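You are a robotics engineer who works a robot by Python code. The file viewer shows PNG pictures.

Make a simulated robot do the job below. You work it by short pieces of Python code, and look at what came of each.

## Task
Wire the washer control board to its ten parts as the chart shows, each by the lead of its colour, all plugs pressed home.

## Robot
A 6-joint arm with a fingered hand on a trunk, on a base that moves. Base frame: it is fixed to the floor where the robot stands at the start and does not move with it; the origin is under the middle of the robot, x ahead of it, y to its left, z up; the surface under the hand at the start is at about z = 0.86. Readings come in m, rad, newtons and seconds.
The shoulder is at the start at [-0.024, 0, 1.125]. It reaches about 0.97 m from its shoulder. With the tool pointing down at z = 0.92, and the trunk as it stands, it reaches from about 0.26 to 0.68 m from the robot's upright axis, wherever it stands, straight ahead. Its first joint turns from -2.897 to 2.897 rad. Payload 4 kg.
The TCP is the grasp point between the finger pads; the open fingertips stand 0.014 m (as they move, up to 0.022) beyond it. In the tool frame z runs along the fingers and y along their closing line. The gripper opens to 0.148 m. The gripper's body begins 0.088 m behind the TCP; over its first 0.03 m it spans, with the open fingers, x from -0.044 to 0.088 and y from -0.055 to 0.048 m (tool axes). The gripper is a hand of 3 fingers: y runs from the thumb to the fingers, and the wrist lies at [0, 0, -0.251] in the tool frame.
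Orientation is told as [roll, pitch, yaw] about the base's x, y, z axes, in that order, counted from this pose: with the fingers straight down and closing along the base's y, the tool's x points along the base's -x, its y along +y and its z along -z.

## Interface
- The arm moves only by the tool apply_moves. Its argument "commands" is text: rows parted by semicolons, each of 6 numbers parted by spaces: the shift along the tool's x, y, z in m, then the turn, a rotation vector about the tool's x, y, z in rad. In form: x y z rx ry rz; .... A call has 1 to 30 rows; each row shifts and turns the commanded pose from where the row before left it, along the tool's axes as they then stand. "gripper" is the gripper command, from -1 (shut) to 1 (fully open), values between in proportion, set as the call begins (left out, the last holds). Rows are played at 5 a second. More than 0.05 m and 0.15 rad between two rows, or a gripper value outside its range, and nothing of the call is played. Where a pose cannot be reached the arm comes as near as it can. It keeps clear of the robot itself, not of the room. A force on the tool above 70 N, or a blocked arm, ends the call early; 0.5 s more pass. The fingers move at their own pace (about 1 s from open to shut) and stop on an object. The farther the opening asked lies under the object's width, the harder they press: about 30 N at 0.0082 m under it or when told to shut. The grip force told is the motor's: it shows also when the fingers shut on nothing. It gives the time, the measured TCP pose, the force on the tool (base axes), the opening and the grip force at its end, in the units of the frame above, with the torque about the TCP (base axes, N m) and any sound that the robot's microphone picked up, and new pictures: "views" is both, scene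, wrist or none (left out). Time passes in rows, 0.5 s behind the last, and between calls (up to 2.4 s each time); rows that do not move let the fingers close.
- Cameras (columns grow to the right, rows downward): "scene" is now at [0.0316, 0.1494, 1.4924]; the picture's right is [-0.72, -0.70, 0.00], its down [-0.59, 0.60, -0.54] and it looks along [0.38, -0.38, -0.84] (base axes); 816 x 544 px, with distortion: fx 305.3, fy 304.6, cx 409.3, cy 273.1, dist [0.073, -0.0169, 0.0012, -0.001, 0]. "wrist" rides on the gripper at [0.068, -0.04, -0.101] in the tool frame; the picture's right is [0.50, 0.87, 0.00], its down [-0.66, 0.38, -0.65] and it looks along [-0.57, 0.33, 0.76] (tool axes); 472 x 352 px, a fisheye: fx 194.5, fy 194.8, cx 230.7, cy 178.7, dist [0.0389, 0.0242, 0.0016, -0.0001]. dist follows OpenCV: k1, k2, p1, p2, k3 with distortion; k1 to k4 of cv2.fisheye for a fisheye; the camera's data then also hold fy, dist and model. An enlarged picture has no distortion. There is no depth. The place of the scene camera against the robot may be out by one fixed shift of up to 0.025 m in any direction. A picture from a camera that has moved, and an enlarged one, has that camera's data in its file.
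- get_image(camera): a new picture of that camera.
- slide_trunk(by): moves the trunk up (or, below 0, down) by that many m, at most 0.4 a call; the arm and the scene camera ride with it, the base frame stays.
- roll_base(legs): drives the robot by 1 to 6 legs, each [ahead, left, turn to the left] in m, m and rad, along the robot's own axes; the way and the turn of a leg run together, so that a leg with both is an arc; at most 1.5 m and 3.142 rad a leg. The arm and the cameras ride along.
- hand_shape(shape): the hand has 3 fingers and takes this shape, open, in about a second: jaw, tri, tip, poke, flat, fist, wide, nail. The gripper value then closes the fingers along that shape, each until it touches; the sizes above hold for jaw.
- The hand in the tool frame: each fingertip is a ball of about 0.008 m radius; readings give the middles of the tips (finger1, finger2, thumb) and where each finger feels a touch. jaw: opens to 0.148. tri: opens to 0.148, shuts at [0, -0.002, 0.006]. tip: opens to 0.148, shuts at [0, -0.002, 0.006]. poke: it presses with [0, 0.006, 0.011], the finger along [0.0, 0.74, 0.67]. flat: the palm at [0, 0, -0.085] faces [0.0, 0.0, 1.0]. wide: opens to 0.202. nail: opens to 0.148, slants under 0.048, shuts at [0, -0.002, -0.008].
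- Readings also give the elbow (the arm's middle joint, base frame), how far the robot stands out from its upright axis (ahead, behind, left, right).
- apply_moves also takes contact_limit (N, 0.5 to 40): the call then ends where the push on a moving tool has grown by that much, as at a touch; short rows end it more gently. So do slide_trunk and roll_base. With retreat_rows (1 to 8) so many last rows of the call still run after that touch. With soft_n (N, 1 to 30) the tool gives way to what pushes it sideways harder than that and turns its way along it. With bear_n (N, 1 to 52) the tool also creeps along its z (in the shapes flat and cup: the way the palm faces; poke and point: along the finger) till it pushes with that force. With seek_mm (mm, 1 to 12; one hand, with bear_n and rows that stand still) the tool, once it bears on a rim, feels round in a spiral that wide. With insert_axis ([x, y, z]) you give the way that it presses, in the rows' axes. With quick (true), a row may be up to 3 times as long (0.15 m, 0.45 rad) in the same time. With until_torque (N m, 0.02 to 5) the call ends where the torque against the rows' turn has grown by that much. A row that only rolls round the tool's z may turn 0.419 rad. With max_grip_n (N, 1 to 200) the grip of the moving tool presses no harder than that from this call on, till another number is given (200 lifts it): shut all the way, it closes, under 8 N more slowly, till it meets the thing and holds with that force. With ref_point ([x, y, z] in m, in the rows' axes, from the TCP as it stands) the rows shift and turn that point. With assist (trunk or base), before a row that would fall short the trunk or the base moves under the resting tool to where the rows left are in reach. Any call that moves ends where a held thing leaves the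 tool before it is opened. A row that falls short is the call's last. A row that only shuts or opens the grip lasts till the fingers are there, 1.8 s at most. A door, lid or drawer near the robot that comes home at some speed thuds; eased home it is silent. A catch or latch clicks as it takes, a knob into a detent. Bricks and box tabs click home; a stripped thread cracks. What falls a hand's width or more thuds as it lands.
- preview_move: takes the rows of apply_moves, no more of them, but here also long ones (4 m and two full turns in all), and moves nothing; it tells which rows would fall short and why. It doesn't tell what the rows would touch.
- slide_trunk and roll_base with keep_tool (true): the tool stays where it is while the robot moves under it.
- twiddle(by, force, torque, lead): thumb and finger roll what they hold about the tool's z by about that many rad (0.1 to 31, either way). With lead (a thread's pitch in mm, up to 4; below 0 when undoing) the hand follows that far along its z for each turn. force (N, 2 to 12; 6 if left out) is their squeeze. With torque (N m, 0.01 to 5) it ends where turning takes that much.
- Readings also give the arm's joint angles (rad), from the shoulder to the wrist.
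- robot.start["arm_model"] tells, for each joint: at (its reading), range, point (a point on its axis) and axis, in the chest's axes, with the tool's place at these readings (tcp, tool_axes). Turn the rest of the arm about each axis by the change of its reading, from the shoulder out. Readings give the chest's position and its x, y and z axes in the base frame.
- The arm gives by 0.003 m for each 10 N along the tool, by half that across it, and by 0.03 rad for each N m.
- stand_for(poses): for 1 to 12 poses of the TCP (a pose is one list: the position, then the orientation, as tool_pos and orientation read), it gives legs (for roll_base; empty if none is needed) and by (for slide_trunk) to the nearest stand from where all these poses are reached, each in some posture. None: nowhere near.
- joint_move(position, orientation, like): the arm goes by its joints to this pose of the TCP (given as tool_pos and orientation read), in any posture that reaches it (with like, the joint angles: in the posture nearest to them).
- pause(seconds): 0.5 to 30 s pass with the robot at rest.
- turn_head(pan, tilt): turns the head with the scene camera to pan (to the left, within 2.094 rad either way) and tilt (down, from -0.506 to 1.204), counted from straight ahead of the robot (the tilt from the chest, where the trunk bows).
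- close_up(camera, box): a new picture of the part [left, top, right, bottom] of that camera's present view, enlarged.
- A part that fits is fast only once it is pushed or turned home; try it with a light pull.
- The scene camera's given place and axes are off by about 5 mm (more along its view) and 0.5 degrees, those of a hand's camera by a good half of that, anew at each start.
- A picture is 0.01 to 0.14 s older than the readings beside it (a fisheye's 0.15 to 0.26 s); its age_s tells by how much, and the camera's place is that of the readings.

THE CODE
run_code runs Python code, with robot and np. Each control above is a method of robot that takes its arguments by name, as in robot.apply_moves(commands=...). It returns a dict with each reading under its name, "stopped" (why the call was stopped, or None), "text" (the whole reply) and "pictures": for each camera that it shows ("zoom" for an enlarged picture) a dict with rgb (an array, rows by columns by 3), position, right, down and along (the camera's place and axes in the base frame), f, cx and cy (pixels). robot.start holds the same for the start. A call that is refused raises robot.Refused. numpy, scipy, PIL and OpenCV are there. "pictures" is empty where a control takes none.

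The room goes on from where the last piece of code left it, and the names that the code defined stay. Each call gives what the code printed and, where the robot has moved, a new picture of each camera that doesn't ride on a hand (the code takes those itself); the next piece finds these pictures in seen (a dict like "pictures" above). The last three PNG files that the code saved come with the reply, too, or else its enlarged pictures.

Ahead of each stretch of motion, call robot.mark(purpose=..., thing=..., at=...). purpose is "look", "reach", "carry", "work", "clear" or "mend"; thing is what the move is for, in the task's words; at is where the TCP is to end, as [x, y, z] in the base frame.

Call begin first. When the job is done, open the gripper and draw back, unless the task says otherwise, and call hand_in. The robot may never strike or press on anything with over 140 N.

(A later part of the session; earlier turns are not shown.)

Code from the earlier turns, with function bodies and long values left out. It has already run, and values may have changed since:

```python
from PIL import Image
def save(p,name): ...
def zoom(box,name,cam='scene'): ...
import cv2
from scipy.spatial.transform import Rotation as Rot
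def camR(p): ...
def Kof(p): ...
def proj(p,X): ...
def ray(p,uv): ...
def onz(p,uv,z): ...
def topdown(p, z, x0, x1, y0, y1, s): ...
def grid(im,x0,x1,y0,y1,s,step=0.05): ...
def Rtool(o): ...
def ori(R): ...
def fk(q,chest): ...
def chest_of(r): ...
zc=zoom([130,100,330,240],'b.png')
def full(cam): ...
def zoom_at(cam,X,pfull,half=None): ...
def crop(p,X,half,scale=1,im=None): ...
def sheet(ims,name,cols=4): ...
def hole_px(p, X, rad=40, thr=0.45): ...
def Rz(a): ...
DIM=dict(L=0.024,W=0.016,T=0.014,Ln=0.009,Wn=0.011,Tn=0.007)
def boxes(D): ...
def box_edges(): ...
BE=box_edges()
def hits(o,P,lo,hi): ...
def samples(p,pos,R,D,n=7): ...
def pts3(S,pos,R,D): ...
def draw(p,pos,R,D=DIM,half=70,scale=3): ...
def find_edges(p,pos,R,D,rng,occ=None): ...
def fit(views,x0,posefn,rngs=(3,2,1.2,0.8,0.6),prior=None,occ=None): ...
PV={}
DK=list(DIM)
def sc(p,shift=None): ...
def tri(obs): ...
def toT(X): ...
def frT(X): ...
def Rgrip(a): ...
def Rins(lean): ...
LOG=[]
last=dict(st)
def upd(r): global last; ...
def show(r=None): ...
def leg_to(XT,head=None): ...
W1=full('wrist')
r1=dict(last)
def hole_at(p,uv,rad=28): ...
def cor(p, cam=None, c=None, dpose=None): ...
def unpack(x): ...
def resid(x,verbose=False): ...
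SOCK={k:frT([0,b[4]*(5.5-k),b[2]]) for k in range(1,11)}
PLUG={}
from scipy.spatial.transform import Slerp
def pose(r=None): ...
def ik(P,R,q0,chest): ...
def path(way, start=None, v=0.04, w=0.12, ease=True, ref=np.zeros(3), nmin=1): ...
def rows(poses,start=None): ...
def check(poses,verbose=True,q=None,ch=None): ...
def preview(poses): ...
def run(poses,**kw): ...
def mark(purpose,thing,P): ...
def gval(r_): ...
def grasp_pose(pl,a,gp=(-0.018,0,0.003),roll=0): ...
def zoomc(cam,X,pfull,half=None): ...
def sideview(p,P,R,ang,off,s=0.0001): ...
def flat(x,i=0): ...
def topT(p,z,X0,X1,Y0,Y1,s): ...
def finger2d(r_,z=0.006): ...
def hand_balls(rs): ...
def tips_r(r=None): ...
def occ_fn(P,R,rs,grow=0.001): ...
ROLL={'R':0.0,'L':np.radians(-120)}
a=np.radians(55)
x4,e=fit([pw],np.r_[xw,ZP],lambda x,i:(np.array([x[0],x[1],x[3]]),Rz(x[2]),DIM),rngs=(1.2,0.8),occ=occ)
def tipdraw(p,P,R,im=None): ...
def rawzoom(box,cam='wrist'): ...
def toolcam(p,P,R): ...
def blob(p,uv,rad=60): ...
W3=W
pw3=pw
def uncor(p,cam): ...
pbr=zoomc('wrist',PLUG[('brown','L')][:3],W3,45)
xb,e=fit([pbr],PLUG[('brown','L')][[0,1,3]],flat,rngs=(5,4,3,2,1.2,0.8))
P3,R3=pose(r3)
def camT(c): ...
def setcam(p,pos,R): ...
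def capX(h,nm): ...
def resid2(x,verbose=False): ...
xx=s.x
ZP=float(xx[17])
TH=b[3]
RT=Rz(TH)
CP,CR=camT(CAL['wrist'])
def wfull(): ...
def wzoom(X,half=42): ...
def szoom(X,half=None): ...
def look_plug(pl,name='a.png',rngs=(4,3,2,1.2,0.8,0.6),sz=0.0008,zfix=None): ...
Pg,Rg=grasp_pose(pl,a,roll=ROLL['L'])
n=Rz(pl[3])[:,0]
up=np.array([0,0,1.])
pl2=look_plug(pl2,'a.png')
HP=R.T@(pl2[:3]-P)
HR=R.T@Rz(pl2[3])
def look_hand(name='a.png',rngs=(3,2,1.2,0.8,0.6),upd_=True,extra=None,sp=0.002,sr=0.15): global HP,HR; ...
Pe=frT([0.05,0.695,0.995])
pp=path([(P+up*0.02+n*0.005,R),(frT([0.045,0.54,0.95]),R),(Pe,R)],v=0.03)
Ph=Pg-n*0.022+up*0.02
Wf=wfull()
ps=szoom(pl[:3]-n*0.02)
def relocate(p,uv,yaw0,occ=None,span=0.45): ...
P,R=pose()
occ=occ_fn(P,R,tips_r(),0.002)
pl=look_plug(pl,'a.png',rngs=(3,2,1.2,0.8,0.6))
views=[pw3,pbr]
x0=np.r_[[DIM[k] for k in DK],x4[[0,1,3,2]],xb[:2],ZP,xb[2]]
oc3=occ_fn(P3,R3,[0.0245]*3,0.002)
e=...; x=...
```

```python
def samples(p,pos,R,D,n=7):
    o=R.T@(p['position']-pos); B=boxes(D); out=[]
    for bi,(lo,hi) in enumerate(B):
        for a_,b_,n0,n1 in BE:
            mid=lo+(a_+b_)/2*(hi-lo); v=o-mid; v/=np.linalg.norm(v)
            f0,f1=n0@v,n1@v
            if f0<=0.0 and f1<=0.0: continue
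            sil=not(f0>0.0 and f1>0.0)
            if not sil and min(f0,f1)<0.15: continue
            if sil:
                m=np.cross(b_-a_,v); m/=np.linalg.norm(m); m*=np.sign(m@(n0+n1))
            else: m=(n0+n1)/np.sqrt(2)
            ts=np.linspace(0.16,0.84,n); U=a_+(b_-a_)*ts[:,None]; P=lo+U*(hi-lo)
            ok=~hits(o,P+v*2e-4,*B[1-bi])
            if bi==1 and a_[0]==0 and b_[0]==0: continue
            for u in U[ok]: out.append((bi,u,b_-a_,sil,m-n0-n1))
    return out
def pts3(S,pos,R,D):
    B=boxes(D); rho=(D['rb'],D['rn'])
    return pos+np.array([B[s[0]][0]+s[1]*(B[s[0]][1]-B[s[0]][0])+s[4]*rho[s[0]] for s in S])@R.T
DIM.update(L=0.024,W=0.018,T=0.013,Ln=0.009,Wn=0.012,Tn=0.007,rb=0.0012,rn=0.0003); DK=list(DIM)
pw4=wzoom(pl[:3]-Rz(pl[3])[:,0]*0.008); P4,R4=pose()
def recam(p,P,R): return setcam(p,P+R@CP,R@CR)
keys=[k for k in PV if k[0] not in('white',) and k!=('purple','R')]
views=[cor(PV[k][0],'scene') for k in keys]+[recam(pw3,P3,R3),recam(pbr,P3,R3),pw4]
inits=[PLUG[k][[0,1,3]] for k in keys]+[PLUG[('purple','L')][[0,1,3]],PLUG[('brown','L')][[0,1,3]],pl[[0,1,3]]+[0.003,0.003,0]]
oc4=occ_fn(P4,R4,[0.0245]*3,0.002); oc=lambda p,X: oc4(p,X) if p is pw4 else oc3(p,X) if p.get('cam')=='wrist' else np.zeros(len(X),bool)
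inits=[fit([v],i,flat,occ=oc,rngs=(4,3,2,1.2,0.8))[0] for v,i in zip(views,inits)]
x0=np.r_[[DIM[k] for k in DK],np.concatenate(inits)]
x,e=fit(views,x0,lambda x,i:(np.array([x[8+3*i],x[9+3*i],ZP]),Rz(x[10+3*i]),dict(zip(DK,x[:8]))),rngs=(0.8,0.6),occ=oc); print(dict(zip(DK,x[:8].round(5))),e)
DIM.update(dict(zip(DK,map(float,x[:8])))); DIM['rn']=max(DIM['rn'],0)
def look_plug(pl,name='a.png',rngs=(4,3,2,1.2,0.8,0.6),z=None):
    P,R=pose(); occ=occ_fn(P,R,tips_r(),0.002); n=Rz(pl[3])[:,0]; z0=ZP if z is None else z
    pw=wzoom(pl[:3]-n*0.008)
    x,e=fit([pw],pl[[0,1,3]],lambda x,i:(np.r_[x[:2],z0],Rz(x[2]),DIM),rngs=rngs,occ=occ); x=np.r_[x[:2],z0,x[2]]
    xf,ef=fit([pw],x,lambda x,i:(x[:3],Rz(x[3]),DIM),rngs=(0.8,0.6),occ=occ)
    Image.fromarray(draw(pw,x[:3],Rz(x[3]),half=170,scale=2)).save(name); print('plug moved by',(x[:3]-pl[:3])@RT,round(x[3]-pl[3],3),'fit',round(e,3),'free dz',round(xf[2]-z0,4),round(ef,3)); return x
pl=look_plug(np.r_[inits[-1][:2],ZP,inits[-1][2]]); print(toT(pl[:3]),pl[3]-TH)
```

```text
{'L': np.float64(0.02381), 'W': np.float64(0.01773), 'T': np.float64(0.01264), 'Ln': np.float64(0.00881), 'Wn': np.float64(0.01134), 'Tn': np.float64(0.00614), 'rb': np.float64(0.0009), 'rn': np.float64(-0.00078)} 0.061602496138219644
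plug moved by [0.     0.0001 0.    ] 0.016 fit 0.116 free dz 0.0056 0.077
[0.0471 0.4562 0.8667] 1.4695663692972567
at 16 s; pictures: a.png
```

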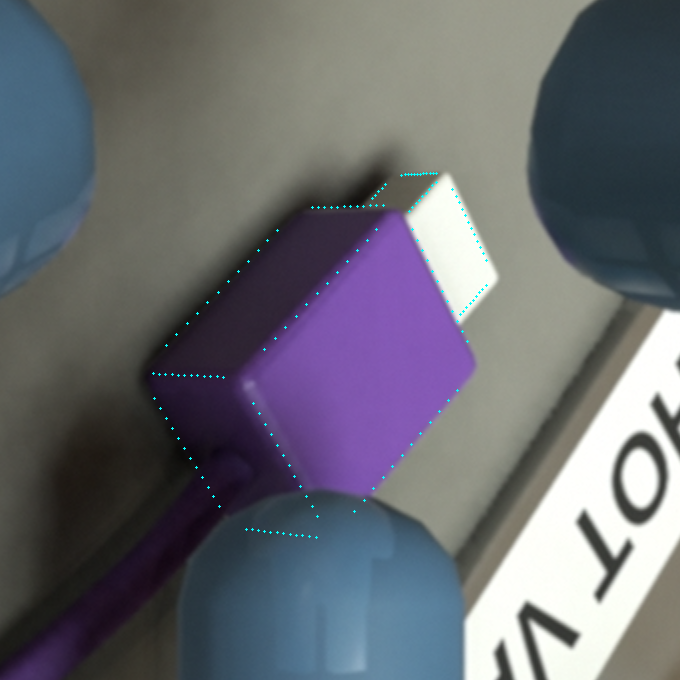

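```python
DIM.update(Wn=0.0118,Tn=0.0068,Ln=0.009,rn=0.0)
x0=np.r_[[DIM[k] for k in DK[:7]],np.concatenate(inits)]
x,e=fit(views,x0,lambda x,i:(np.array([x[7+3*i],x[8+3*i],ZP]),Rz(x[9+3*i]),dict(zip(DK,np.r_[x[:7],0]))),rngs=(0.8,0.6),occ=oc); print(dict(zip(DK,x[:7].round(5))),e)
Dsc=dict(zip(DK,np.r_[x[:7],0]))
vw=views[-3:]; x0=np.r_[[DIM[k] for k in DK[:6]],np.concatenate(inits[-3:])]
x,e=fit(vw,x0,lambda x,i:(np.array([x[6+3*i],x[7+3*i],ZP]),Rz(x[8+3*i]),dict(zip(DK,np.r_[x[:6],0.0012,0]))),rngs=(0.8,0.6),occ=oc,prior=lambda x:(x[:6]-x0[:6])/0.0005*0.5); print(dict(zip(DK,x[:6].round(5))),e)
DIM.update(L=0.024,W=0.018,T=0.013,Ln=0.009,Wn=0.0118,Tn=0.0068,rb=0.0012,rn=0.0)
for v,i in zip(vw,inits[-3:]):
    xf,ef=fit([v],np.r_[i[:2],ZP,i[2]],lambda x,i:(x[:3],Rz(x[3]),DIM),rngs=(1,0.8,0.6),occ=oc); print(xf[2]-ZP,ef)
pl=look_plug(pl); print(toT(pl[:3]),pl[3]-TH)
```

```text
{'L': np.float64(0.0238), 'W': np.float64(0.0177), 'T': np.float64(0.01263), 'Ln': np.float64(0.00898), 'Wn': np.float64(0.01177), 'Tn': np.float64(0.00661), 'rb': np.float64(0.00087)} 0.0640139303572425
{'L': np.float64(0.02369), 'W': np.float64(0.01776), 'T': np.float64(0.01313), 'Ln': np.float64(0.00905), 'Wn': np.float64(0.01162), 'Tn': np.float64(0.00692)} 0.06301880104332028
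-0.0016876986836033003 0.03745550735061395
-0.001410460561211524 0.10223926518945353
0.0005322845609033733 0.043049283065122124
plug moved by [-0.     -0.0002  0.    ] -0.015 fit 0.036 free dz 0.0006 0.054
[0.0471 0.456  0.8667] 1.4549150110712548
at 16 s; pictures: a.png
```

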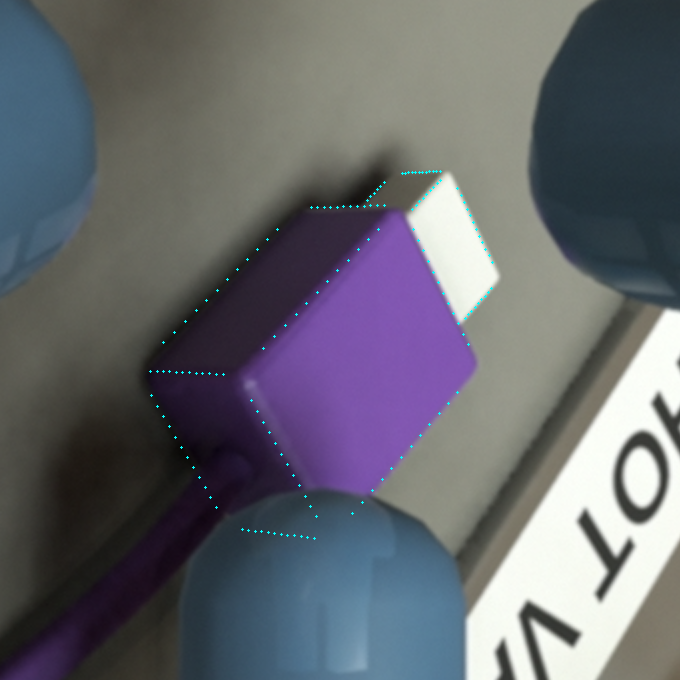

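```python
GT=np.array([0,0.0092,0.006])
Pg,Rg=grasp_pose(pl,a,gp=(-0.0175,0,0.002),roll=ROLL['L']); n=Rz(pl[3])[:,0]
mark('mend','purple lead, left plug',Pg)
pp=path([(Pg-n*0.008+up*0.014,Rg),(Pg+up*0.005,Rg)],v=0.007,ease=False)+[(Pg+up*d,Rg) for d in (0.003,0.0015,0.0005,-0.0005,-0.0015,-0.0025)]
r=run(pp,contact_limit=6,gripper=gval(0.0223)); P,R=pose(); print(P-Pg,tips_r(),[(P+R@t)[2] for t in np.array(r['fingertips'])])
pl2=look_plug(pl,'a.png',rngs=(2,1.2,0.8,0.6))
```

```text
t 19.6 stop stopped in row 12: the force on the tool changed by as much as was asked; the commanded pose now lies on the row's line, as far along as the tool got T [0.0469 0.4377 0.8831] F [0.9, -0.3, 2.6] M [0.0, -0.05, 0.04] gap 0.0292 gf 0.1
    {'fingertips': [[0.0184, 0.0112, 0.0062], [-0.019, 0.0114, 0.0045], [0.0003, -0.0218, 0.0065]], 'touch': [None, [-0.0394, 0.0165, -0.0041], [-0.0047, -0.0236, 0.0145]], 'joint angles': [0.131, 0.799, 0.0, 1.747, 1.276, 1.042, -1.555], "joints allow a turn about the tool's z of": [4.538, -1.396], 'stopped in row 12': "the force on the tool changed by as much as was asked; the commanded pose now lies on the row's line, as far along as the tool got"}
[ 0.0014 -0.0018  0.0034] [0.0215 0.0222 0.0218] [np.float64(0.8970763782178902), np.float64(0.8717864721752058), np.float64(0.870600761010609)]
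plug moved by [0.0017 0.0029 0.    ] 0.035 fit 0.06 free dz 0.0021 0.037
at 20 s; pictures: scene, a.png
```

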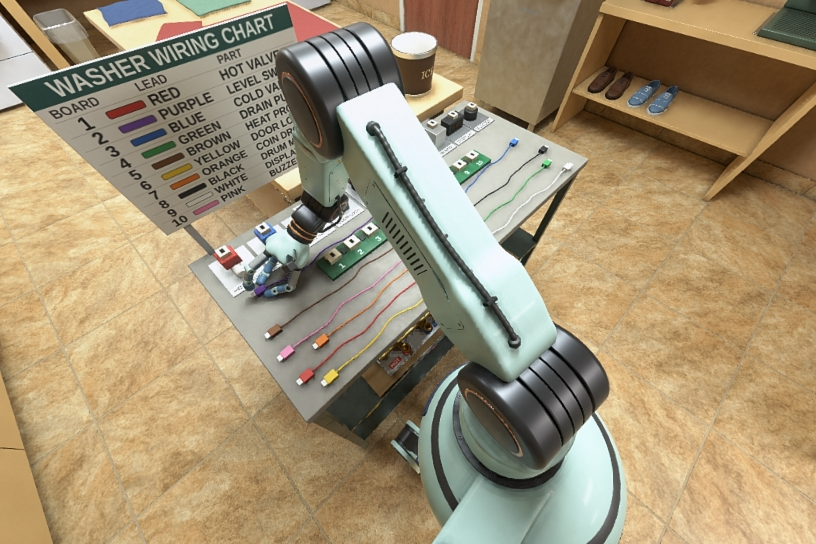

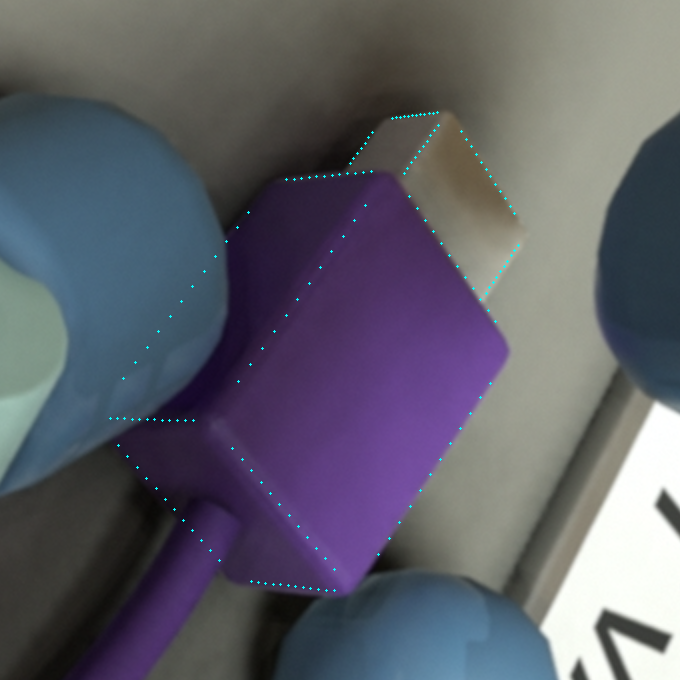

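```python
P,R=pose()
r=run([(P-up*0.0007,R),(P-up*0.001,R),(P-up*0.001,R)],gripper=gval(0.0155)); P,R=pose(); print(P-Pg,tips_r(),[(P+R@t)[2] for t in np.array(r['fingertips'])])
pl3=look_plug(pl2,'a.png',rngs=(2,1.2,0.8,0.6))
print(toT(pl3[:3]),pl3[3]-TH)
```

```text
t 21.1 stop None T [0.0464 0.4369 0.8798] F [1.2, 0.5, 0.5] M [0.01, 0.01, 0.0] gap 0.0196 gf 12.0
    {'fingertips': [[0.0026, 0.001, -0.0003], [-0.0117, 0.01, 0.0042], [-0.0004, -0.0153, 0.005]], 'touch': [[-0.0026, 0.0037, 0.0073], [-0.0094, 0.0053, 0.0042], [-0.0024, -0.0106, 0.0042]], 'joint angles': [0.131, 0.805, 0.0, 1.744, 1.276, 1.044, -1.555], "joints allow a turn about the tool's z of": [4.538, -1.396]}
[ 0.0007 -0.0024  0.0001] [0.0028 0.0154 0.0153] [np.float64(0.8822197710336747), np.float64(0.8732247406669278), np.float64(0.870347955134253)]
plug moved by [-0.0006 -0.0006  0.    ] 0.05 fit 0.167 free dz -0.0007 0.167
[0.0482 0.4584 0.8667] 1.5394030397404874
at 21 s; pictures: scene, a.png
```

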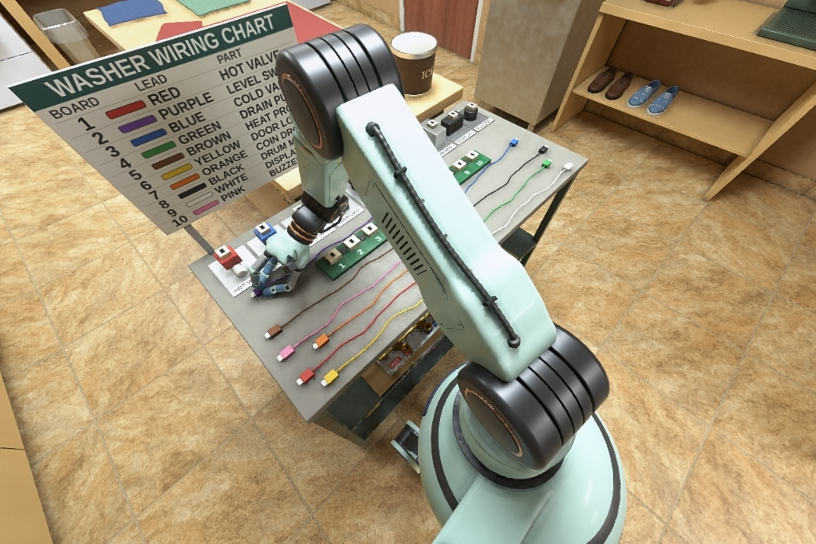

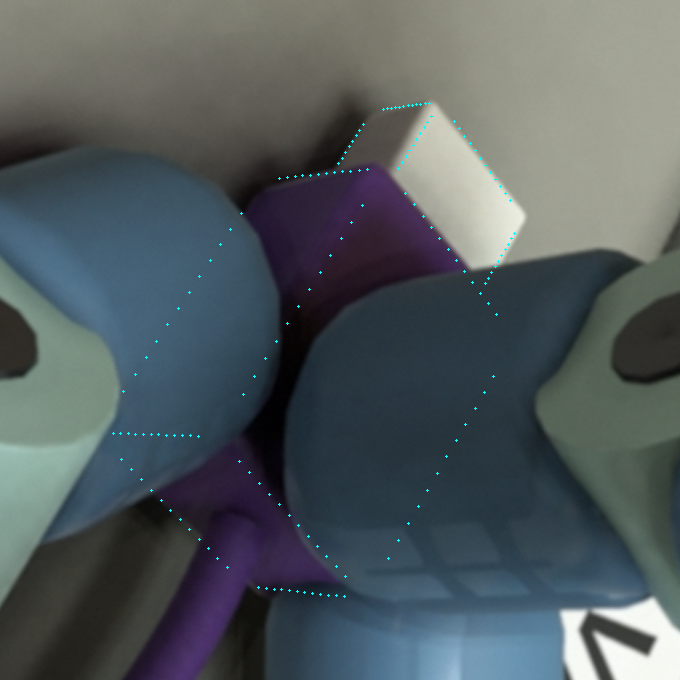

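```python
print(last['text'])
P,R=pose(); HP=R.T@(pl3[:3]-P); HR=R.T@Rz(pl3[3])
ps=szoom(pl[:3]-n*0.02)
look_hand('a.png',rngs=(2,1.5,1.2,0.8,0.6),sr=0.3)
Rp=R@HR; print('plug T',toT(P+R@HP),'rot',Rot.from_matrix(Rz(pl3[3]).T@Rp).as_rotvec())
for t,c in zip(last['fingertips'],last['touch']): print('tip',HR.T@(np.array(t)-HP),'touch',HR.T@(np.array(c)-HP))
Image.fromarray(crop(ps,pl[:3]-n*0.015,160,4,tipdraw(ps,P,R))[0]).save('c.png')
Wf=wfull(); Image.fromarray(tipdraw(Wf,P,R)).resize((944,704),Image.LANCZOS).save('b.png')
```

```text
time_s: 21.1
tool_pos: [0.7337, 0.1228, 0.8798]
orientation: [0.619, 0.784, -1.165]
wrist_force: [1.2, 0.5, 0.5]
moment: [0.01, 0.01, 0.0]
finger_gap: 0.0196
grip_force: 12.0
shape: jaw
fingertips: [[0.0026, 0.001, -0.0003], [-0.0117, 0.01, 0.0042], [-0.0004, -0.0153, 0.005]]
touch: [[-0.0026, 0.0037, 0.0073], [-0.0094, 0.0053, 0.0042], [-0.0024, -0.0106, 0.0042]]
joint angles: [0.131, 0.805, 0.0, 1.744, 1.276, 1.044, -1.555]
elbow: [0.4881, 0.0063, 1.318]
joints allow a turn about the tool's z of: [4.538, -1.396]
trunk travel left (down, up): [-0.275, 0.042]
robot x, y, heading: [0.2082, 0.122, -0.254]
stands out: [0.561, 0.278, 0.347, 0.26]
chest position: [0.1554, 0.1346, 1.128]
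chest axes: [[0.9592, -0.25, -0.1322], [0.2522, 0.9677, 0.0], [0.1279, -0.0333, 0.9912]]
head pan, tilt: [-0.796, 1.004]
in hand shift [ 0.0001  0.0008  0.001  -0.1064  0.045  -0.0165] fit 0.026
plug T [0.0481 0.4583 0.8669] rot [-0.1064  0.045  -0.0165]
tip [-0.0207 -0.0006  0.0145] touch [-0.0164 -0.0051  0.0072]
tip [-0.0222 -0.0144  0.0039] touch [-0.022  -0.0092  0.0041]
tip [-0.0213  0.0133  0.004 ] touch [-0.0219  0.0082  0.0044]
at 21 s; pictures: a.png, c.png, b.png
```

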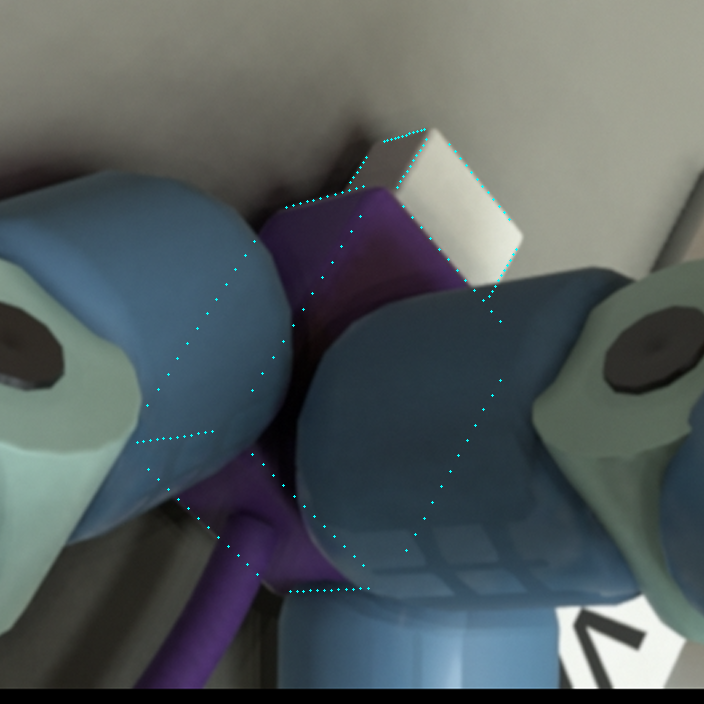

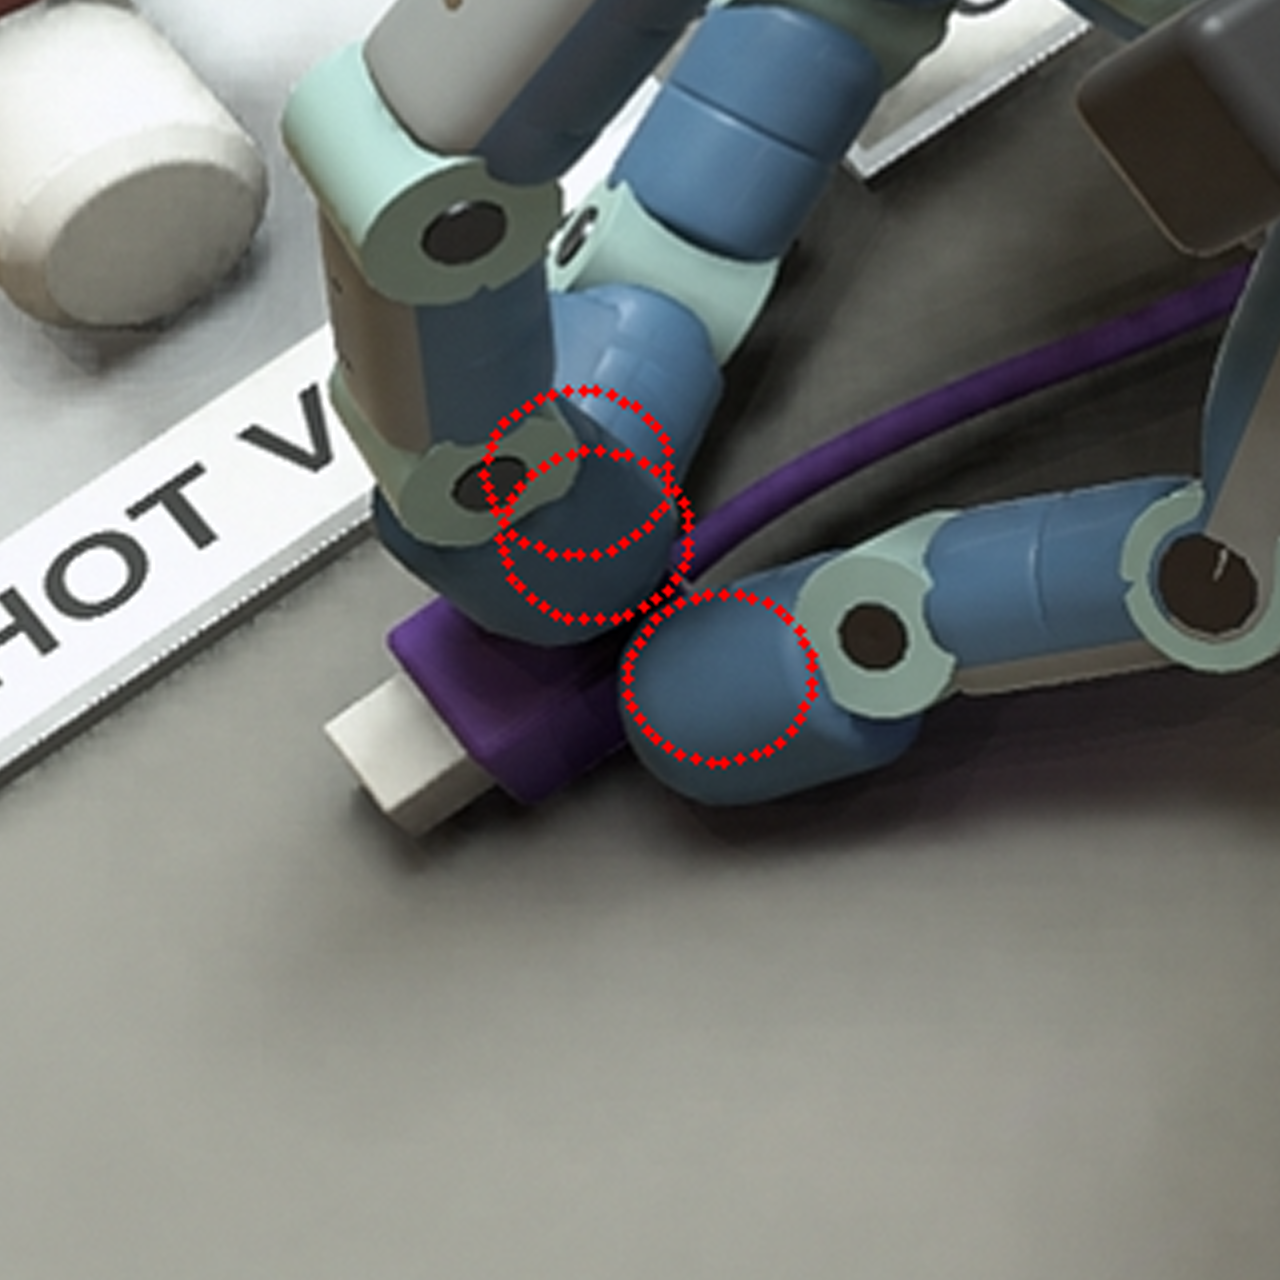

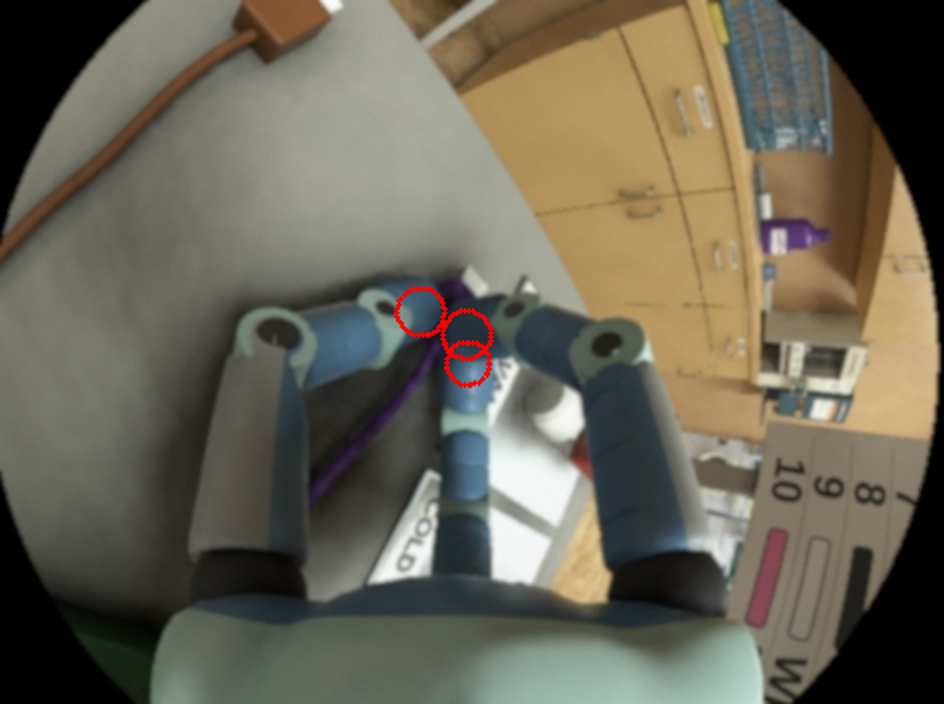

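```python
def contacts():
    for t,c in zip(last['fingertips'],last.get('touch') or [None]*3): print('   tip',HR.T@(np.array(t)-HP),'touch',None if c is None else HR.T@(np.array(c)-HP))
P,R=pose(); mark('carry','purple lead',Pe)
r=run([(P+up*d,R) for d in (0.002,0.005,0.009,0.012)]); print(tips_r())
look_hand('a.png',rngs=(3,2,1.5,1.2,0.8,0.6),sr=0.3); contacts(); P,R=pose()
print('rot',Rot.from_matrix(Rz(pl3[3]).T@R@HR).as_rotvec())
ps=szoom(pl[:3]-n*0.02); Image.fromarray(crop(ps,pl[:3]-n*0.015,160,3)[0]).save('c.png')
```

```text
t 22.4 stop None T [0.0472 0.4363 0.8917] F [0.6, -0.5, 0.3] M [-0.01, 0.0, -0.03] gap 0.0192 gf 7.1
    {'fingertips': [[0.0074, 0.0037, 0.0022], [-0.0152, 0.0074, 0.0045], [0.0, -0.017, 0.005]], 'touch': [None, [-0.0111, 0.0036, 0.0048], [-0.0025, -0.0122, 0.005]], 'joint angles': [0.133, 0.78, 0.0, 1.751, 1.264, 1.049, -1.536], "joints allow a turn about the tool's z of": [4.538, -1.396]}
[0.0083 0.0169 0.017 ]
in hand shift [-0.0011  0.0006 -0.0008  0.0982 -0.0276 -0.0539] fit 0.044
   tip [-0.0141 -0.0002  0.0185] touch None
   tip [-0.0225 -0.0145  0.0025] touch [-0.0212 -0.0092  0.0037]
   tip [-0.0211  0.0142  0.0032] touch [-0.0211  0.0088  0.0034]
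rot [-0.0096  0.0137 -0.071 ]
at 22 s; pictures: scene, a.png, c.png
```

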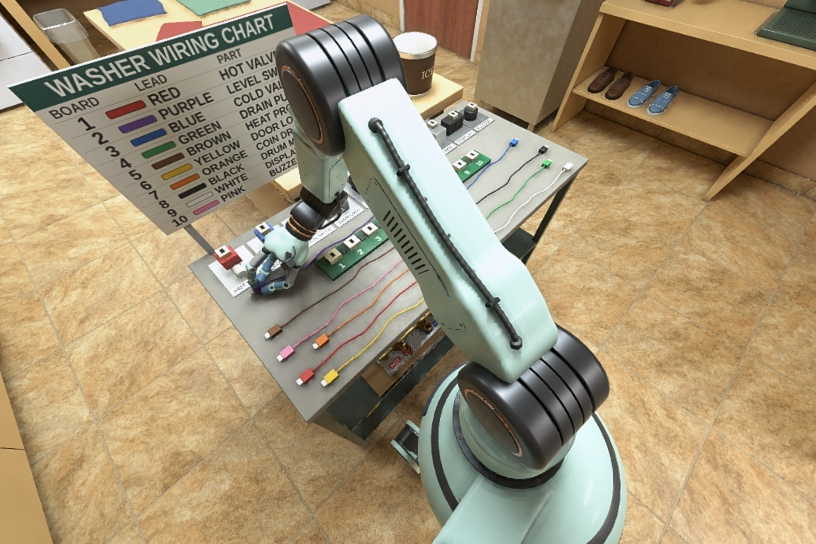

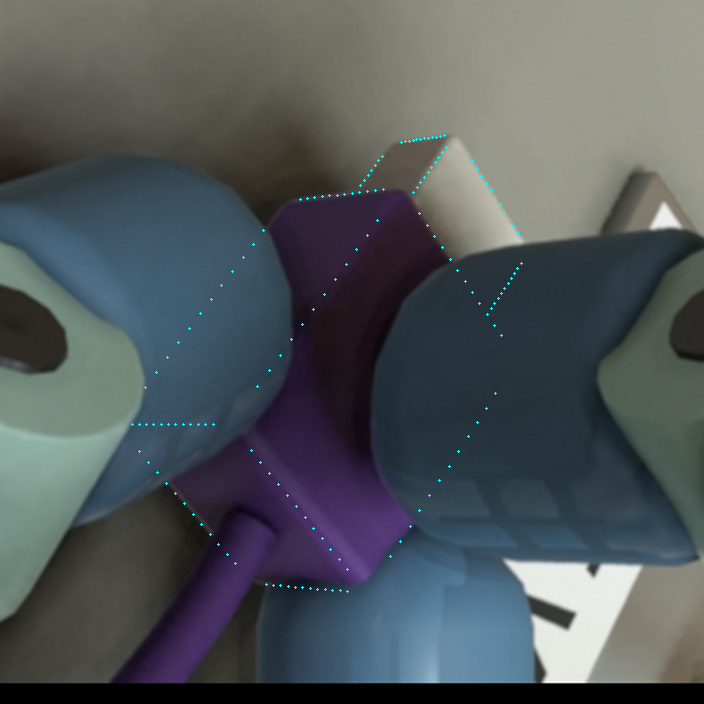

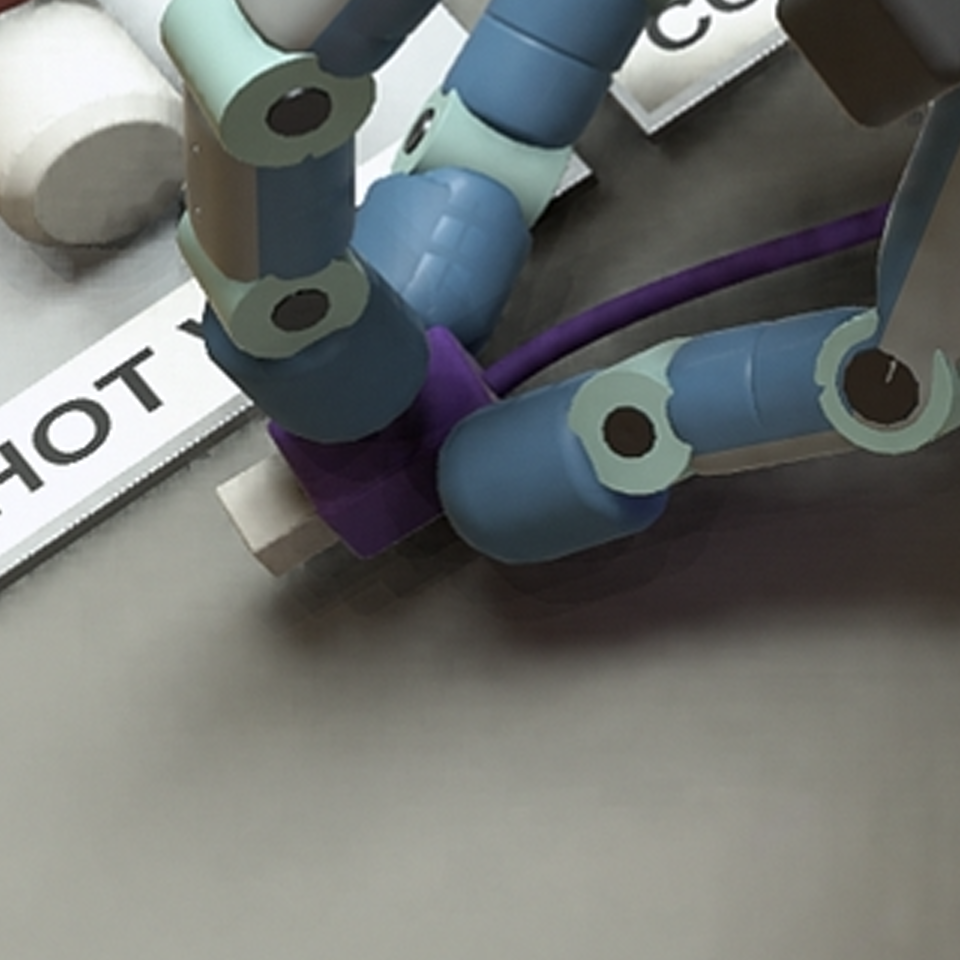

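```python
P,R=pose()
pp=path([(frT([0.05,0.54,0.95]),R),(Pe,R)],v=0.03)
r=run(pp); print(tips_r()); look_hand(); contacts()
ps=szoom(frT([0.05,0.42,0.87]),110); Image.fromarray(ps['rgb']).resize((1632,1088),Image.LANCZOS).save('c.png')
```

```text
t 25.2 stop None T [0.0493 0.699  0.9938] F [0.3, 0.3, -0.1] M [0.04, 0.0, 0.02] gap 0.0201 gf 8.5
    {'fingertips': [[0.0058, 0.0042, 0.0006], [-0.0144, 0.0089, 0.0047], [0.0, -0.017, 0.005]], 'touch': [None, [-0.0124, 0.0036, 0.0048], [-0.0026, -0.0122, 0.0057]], 'joint angles': [-0.365, 0.642, 0.0, 1.637, 1.389, 0.78, -1.134], "joints allow a turn about the tool's z of": [4.014, -1.745]}
[0.0072 0.0169 0.017 ]
in hand shift [ 0.     -0.0005  0.0004  0.0155 -0.0084  0.0186] fit 0.032
   tip [-0.016  -0.0007  0.0181] touch None
   tip [-0.0218 -0.0148  0.0034] touch [-0.022  -0.0092  0.0026]
   tip [-0.0209  0.0148  0.0026] touch [-0.0204  0.0093  0.0024]
at 25 s; pictures: scene, a.png, c.png
```

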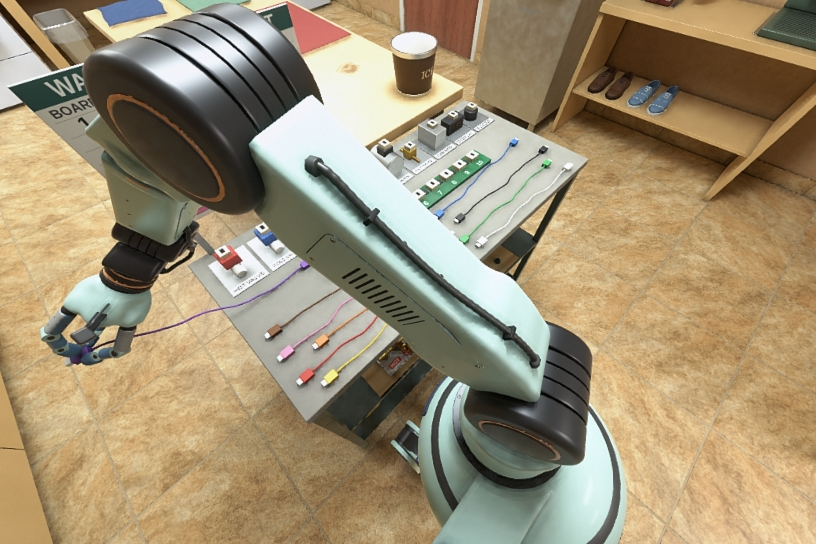

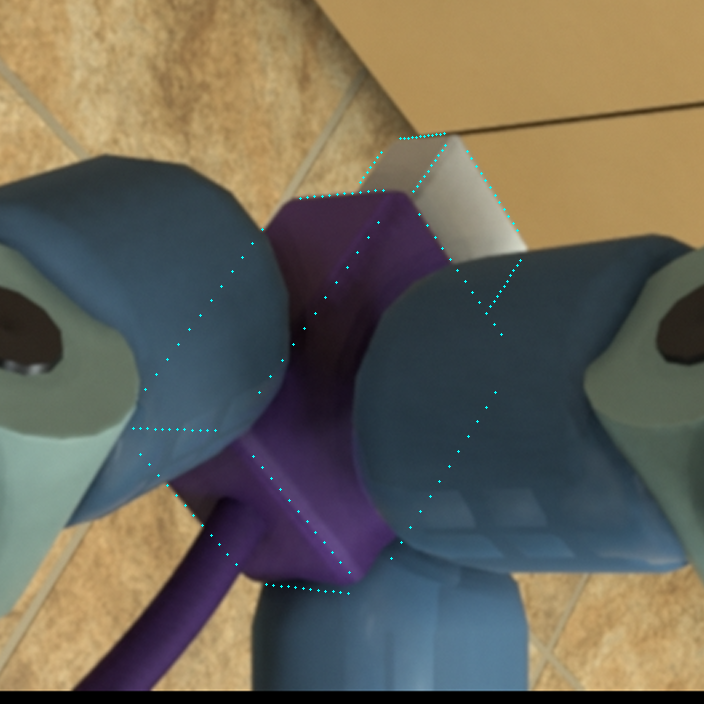

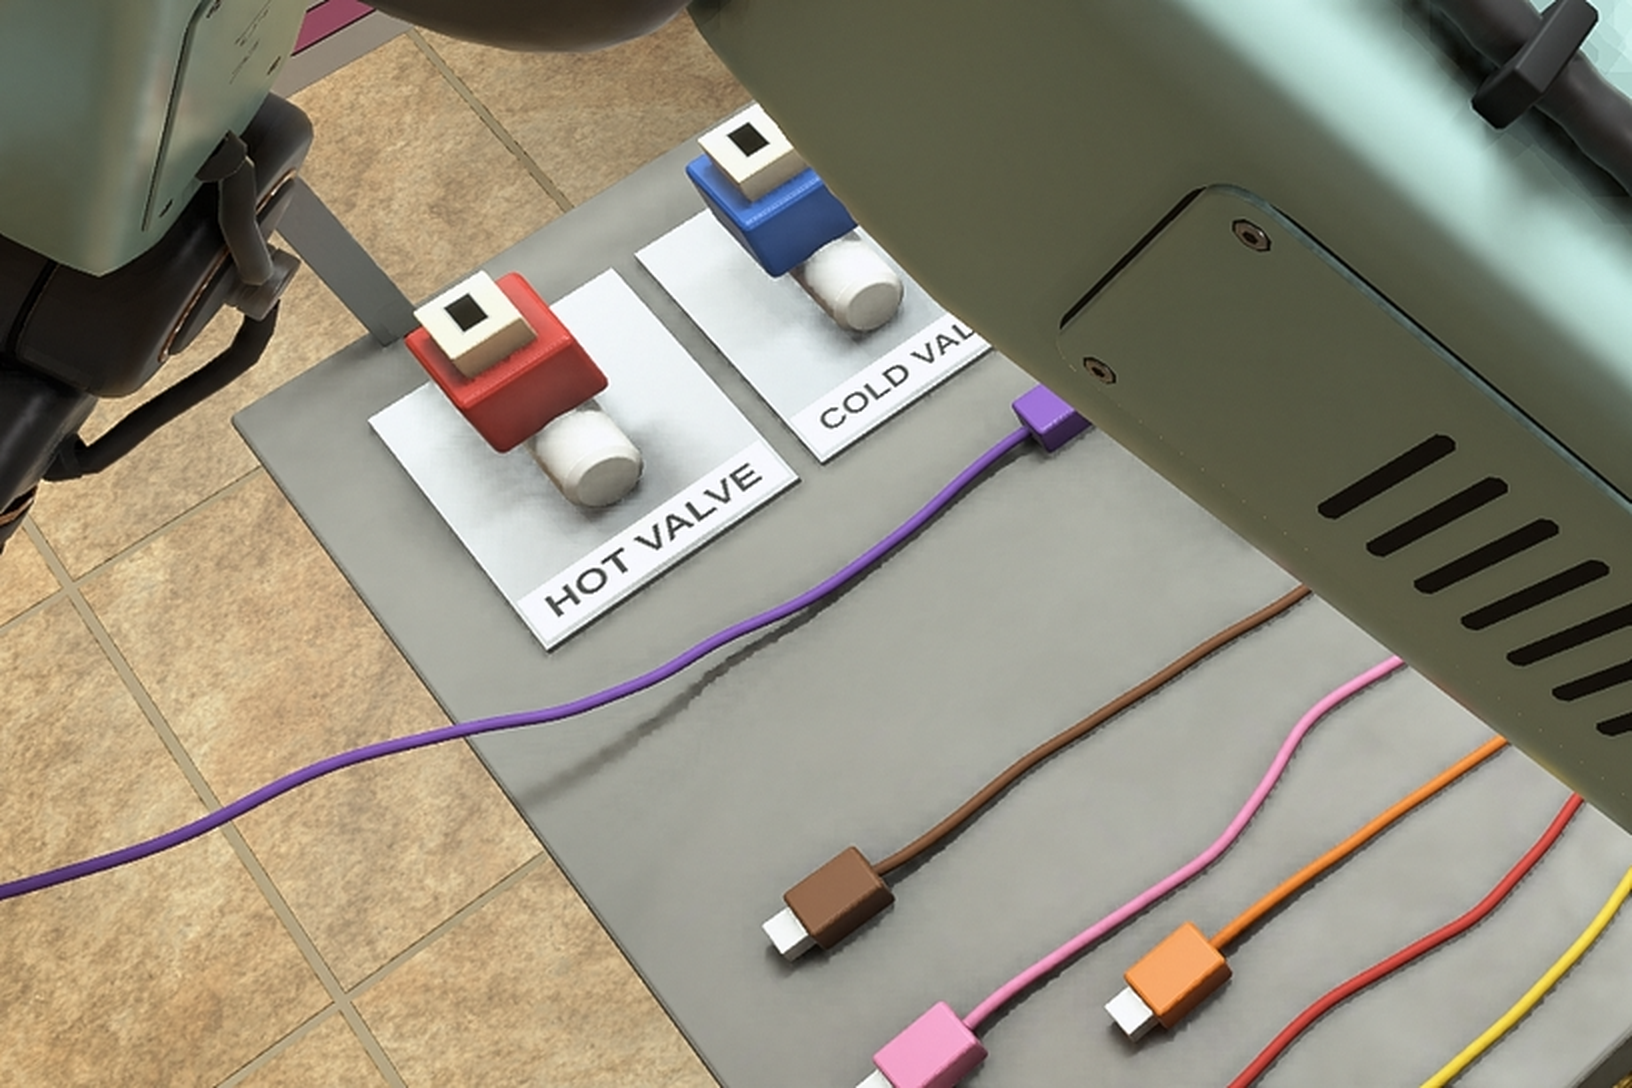

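```python
print('R plug',toT(onz(ps,(1050/2,412/2),0.87)[0]))
print('pole foot',toT(onz(ps,[(388/2,344/2),(410/2,333/2)],0.86)))
dp0=xx[18:21]; zcc=cor(zc,'scene',None,dp0); w3=recam(W3,P3,R3); w1=recam(W1,*pose(r1))
for o in ([(zcc,(109,277)),(w3,(731/2,457/2))],[(zcc,(713,85)),(w1,(263/2,408/2))],[(zcc,(109,277)),(w1,(590/2,513/2))]):
    X,e=tri(o); print(toT(X),e)
# wrist housing size from the scene picture
Pf,Rf,J=fk(last['joint angles'],chest_of(last)); Sx=full('scene')
p=zoomc('scene',J[5]+Rf[:,2]*0.04,Sx,130); im=p['rgb'].copy()
v=J[5]-p['position']; v/=np.linalg.norm(v); e1=np.cross(v,[0,0,1.]); e1/=np.linalg.norm(e1); e2=np.cross(v,e1); an=np.linspace(0,2*np.pi,90)[:,None]
for rad in (0.0,0.04,0.06):
    for u in proj(p,J[5]+rad*(np.cos(an)*e1+np.sin(an)*e2)): cv2.circle(im,(int(u[0]),int(u[1])),1,(255,0,0),-1)
Image.fromarray(im).resize((1224,816)).save('a.png')
```

```text
R plug [0.0352 0.3329 0.87  ]
pole foot [[0.232  0.4783 0.86  ]
 [0.231  0.4706 0.86  ]]
[0.2355 0.5139 0.9676] [0.0026647635745189638, 0.0026647635745189204]
[0.2274 0.0921 0.9725] [0.001970164429503522, 0.001970164429503335]
[0.2124 0.51   0.9804] [0.0009210697821586787, 0.0009210697821587054]
at 25 s; pictures: a.png
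```

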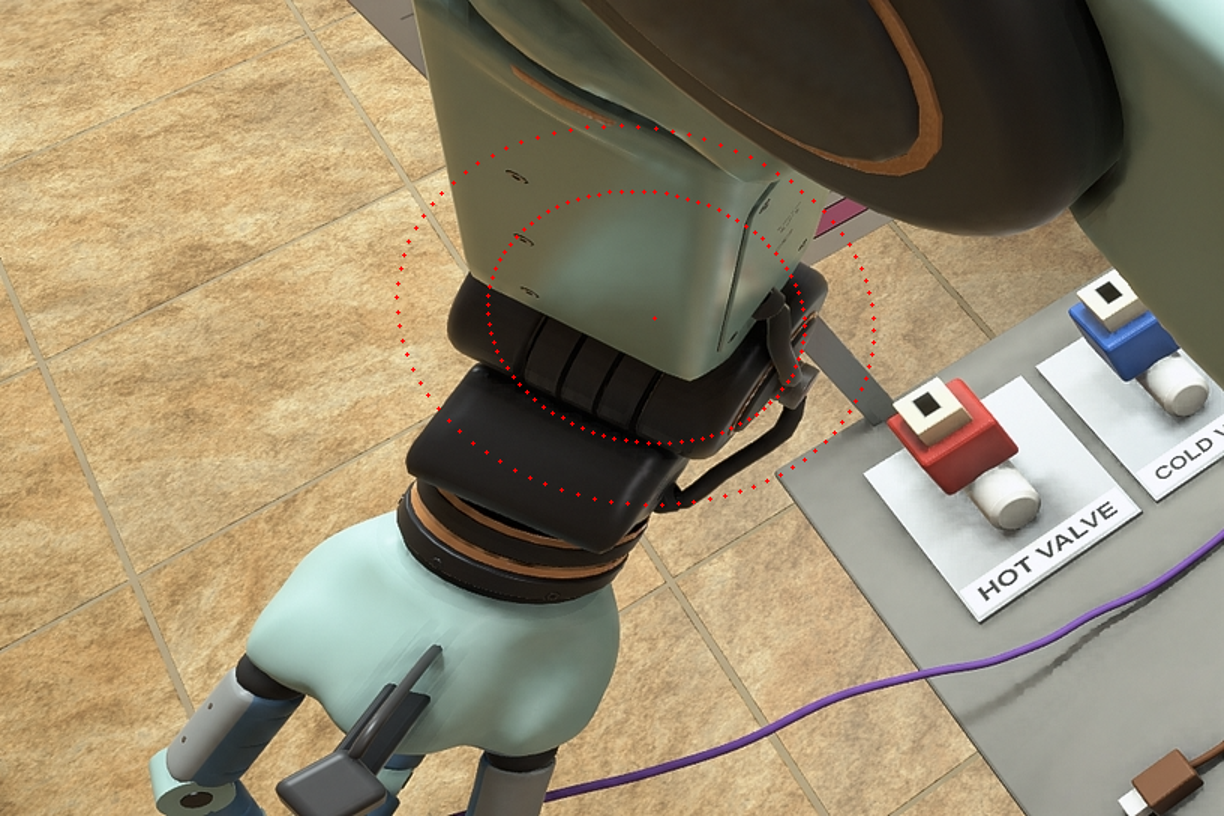

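```python
def ins_pose(sock,lean,h,Rp=None):
    # tool pose that puts the nose tip h above the socket's top
    Rp=Rins(lean) if Rp is None else Rp; R=Rp@HR.T; return sock+up*h-R@(HP+HR[:,0]*DIM['Ln']),R
def slerp(Ra,Rb,t): return Slerp([0,1],Rot.from_matrix([Ra,Rb]))(t).as_matrix()
def clear_info(P,R):
    B=hand_balls(tips_r()); C=np.array([toT(c) for c in P+B[:,:3]@R.T])
    print('  wrist',toT(P-R[:,2]*0.251),'cam',toT(P+R@CP),'maxX fingers %.3f'%(C[:,0]+B[:,3]).max(),'low %.3f'%(C[:,2]-B[:,3]).min(),'tilt %.1f'%np.degrees(np.arccos(-R[2,2])))
P,R=pose(); Pi,Ri=ins_pose(SOCK['level'],1,0.012); clear_info(Pi,Ri)
way=[(frT([0.01,0.66,1.07]),slerp(R,Ri,0.2)),(frT([0.04,0.48,1.11]),slerp(R,Ri,0.55)),(frT([0.115,0.30,1.04]),slerp(R,Ri,0.9)),(Pi+up*0.025-RT[:,0]*0.004,Ri),(Pi,Ri)]
pp=path(way,v=0.035); check(pp); preview(pp)
for P_,R_ in pp[::3]+pp[-1:]: print(toT(P_),end=''); clear_info(P_,R_)
```

```text
wrist [0.1456 0.4072 1.1652] cam [0.0807 0.3559 1.0186] maxX fingers 0.203 low 0.942 tilt 35.0
n 19 ikerr 0.0000 max dq [0.03 0.09 0.   0.06 0.25 0.08 0.24] end q [-0.17  0.81  0.    1.18 -0.68  1.2  -0.03] min|q6| 0.72
preview: every row is in reach
fingertips at the last pose, as now bent (base frame): [[0.792, -0.07, 0.955], [0.802, -0.088, 0.961], [0.774, -0.081, 0.96]]
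[0.0421 0.6958 1.0059]  wrist [0.0187 0.498  1.1587] cam [-0.0343  0.647   1.1011] maxX fingers 0.088 low 0.987 tilt 52.5
[0.0095 0.6539 1.0742]  wrist [-0.0092  0.5114  1.28  ] cam [-0.0652  0.6354  1.1808] maxX fingers 0.056 low 1.055 tilt 34.9
[0.0221 0.5573 1.1028]  wrist [0.0074 0.4821 1.3419] cam [-0.0513  0.5704  1.2111] maxX fingers 0.070 low 1.085 tilt 17.8
[0.0485 0.4518 1.1078]  wrist [0.0372 0.4484 1.3586] cam [-0.0241  0.4947  1.2087] maxX fingers 0.097 low 1.092 tilt 2.7
[0.0861 0.3564 1.0757]  wrist [0.077  0.4202 1.3183] cam [0.0139 0.424  1.1623] maxX fingers 0.135 low 1.059 tilt 14.9
[0.1285 0.2816 1.0227]  wrist [0.1207 0.4046 1.2413] cam [0.0562 0.3682 1.0901] maxX fingers 0.178 low 1.005 tilt 29.4
[0.1532 0.2635 0.9596]  wrist [0.1456 0.4072 1.1652] cam [0.0807 0.3559 1.0186] maxX fingers 0.203 low 0.942 tilt 35.0
[0.1532 0.2635 0.9596]  wrist [0.1456 0.4072 1.1652] cam [0.0807 0.3559 1.0186] maxX fingers 0.203 low 0.942 tilt 35.0
at 25 s; pictures: scene
```

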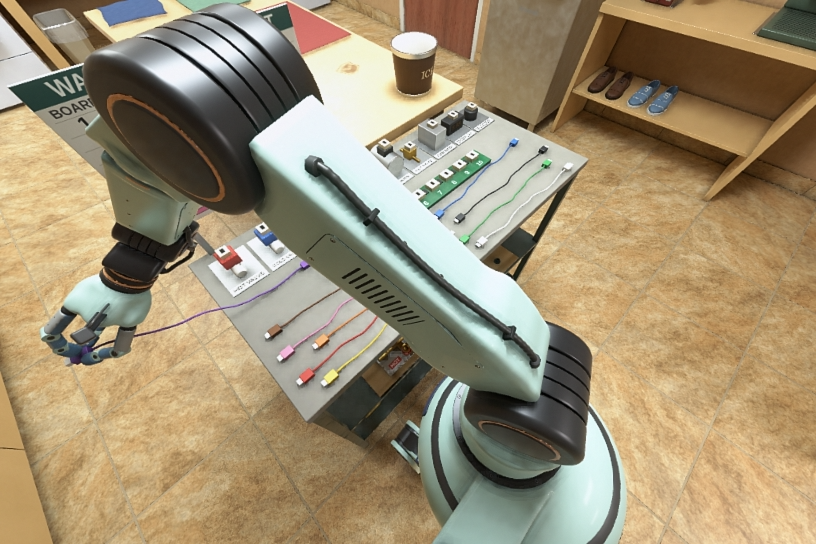

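```python
mark('carry','purple lead to level switch',Pi-up*0.02)
r=run(pp); print(tips_r(),np.array(r['tool_pos'])-Pi); look_hand('a.png'); contacts()
Wf=wfull(); Image.fromarray(Wf['rgb']).resize((944,704),Image.LANCZOS).save('b.png')
P,R=pose(); pw=wzoom(SOCK['level']+up*0.008,40); im=pw['rgb'].copy()
def rect(X,hx,hy,n=8):
    t=np.linspace(-1,1,n)[:,None]; ex,ey=RT[:,0],RT[:,1]
    return X+np.r_[t*hx*ex+hy*ey,t*hx*ex-hy*ey,t*hy*ey+hx*ex,t*hy*ey-hx*ex]
im=cv2.resize(im,None,fx=2,fy=2,interpolation=cv2.INTER_CUBIC)
for u in proj(pw,np.r_[rect(SOCK['level'],0.0072,0.0045),rect(SOCK['level'],0.0135,0.011)]): cv2.circle(im,(int(u[0]*2+1),int(u[1]*2+1)),1,(255,0,0),-1)
Image.fromarray(im).save('c.png')
```

```text
t 29.5 stop None T [0.1526 0.2604 0.9604] F [0.4, -0.2, 0.7] M [0.0, -0.01, 0.01] gap 0.019 gf 7.1
    {'fingertips': [[0.0023, 0.002, -0.0008], [-0.0143, 0.0076, 0.005], [0.0005, -0.0166, 0.0051]], 'touch': [None, [-0.0121, 0.0039, 0.0054], [-0.0028, -0.0114, 0.0045]], 'joint angles': [-0.161, 0.812, 0.0, 1.18, -0.679, 1.197, -0.037], "joints allow a turn about the tool's z of": [2.967, -2.967]}
[0.003  0.0162 0.0166] [-0.0014 -0.0029  0.0008]
in hand shift [ 0.0006 -0.0001 -0.0007  0.01   -0.0205 -0.0066] fit 0.043
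   tip [-0.0199 -0.0002  0.0162] touch None
   tip [-0.0224 -0.0135  0.0037] touch [-0.0219 -0.0092  0.0035]
   tip [-0.0212  0.0148  0.0037] touch [-0.022   0.0087  0.004 ]
at 30 s; pictures: scene, a.png, b.png, c.png
```

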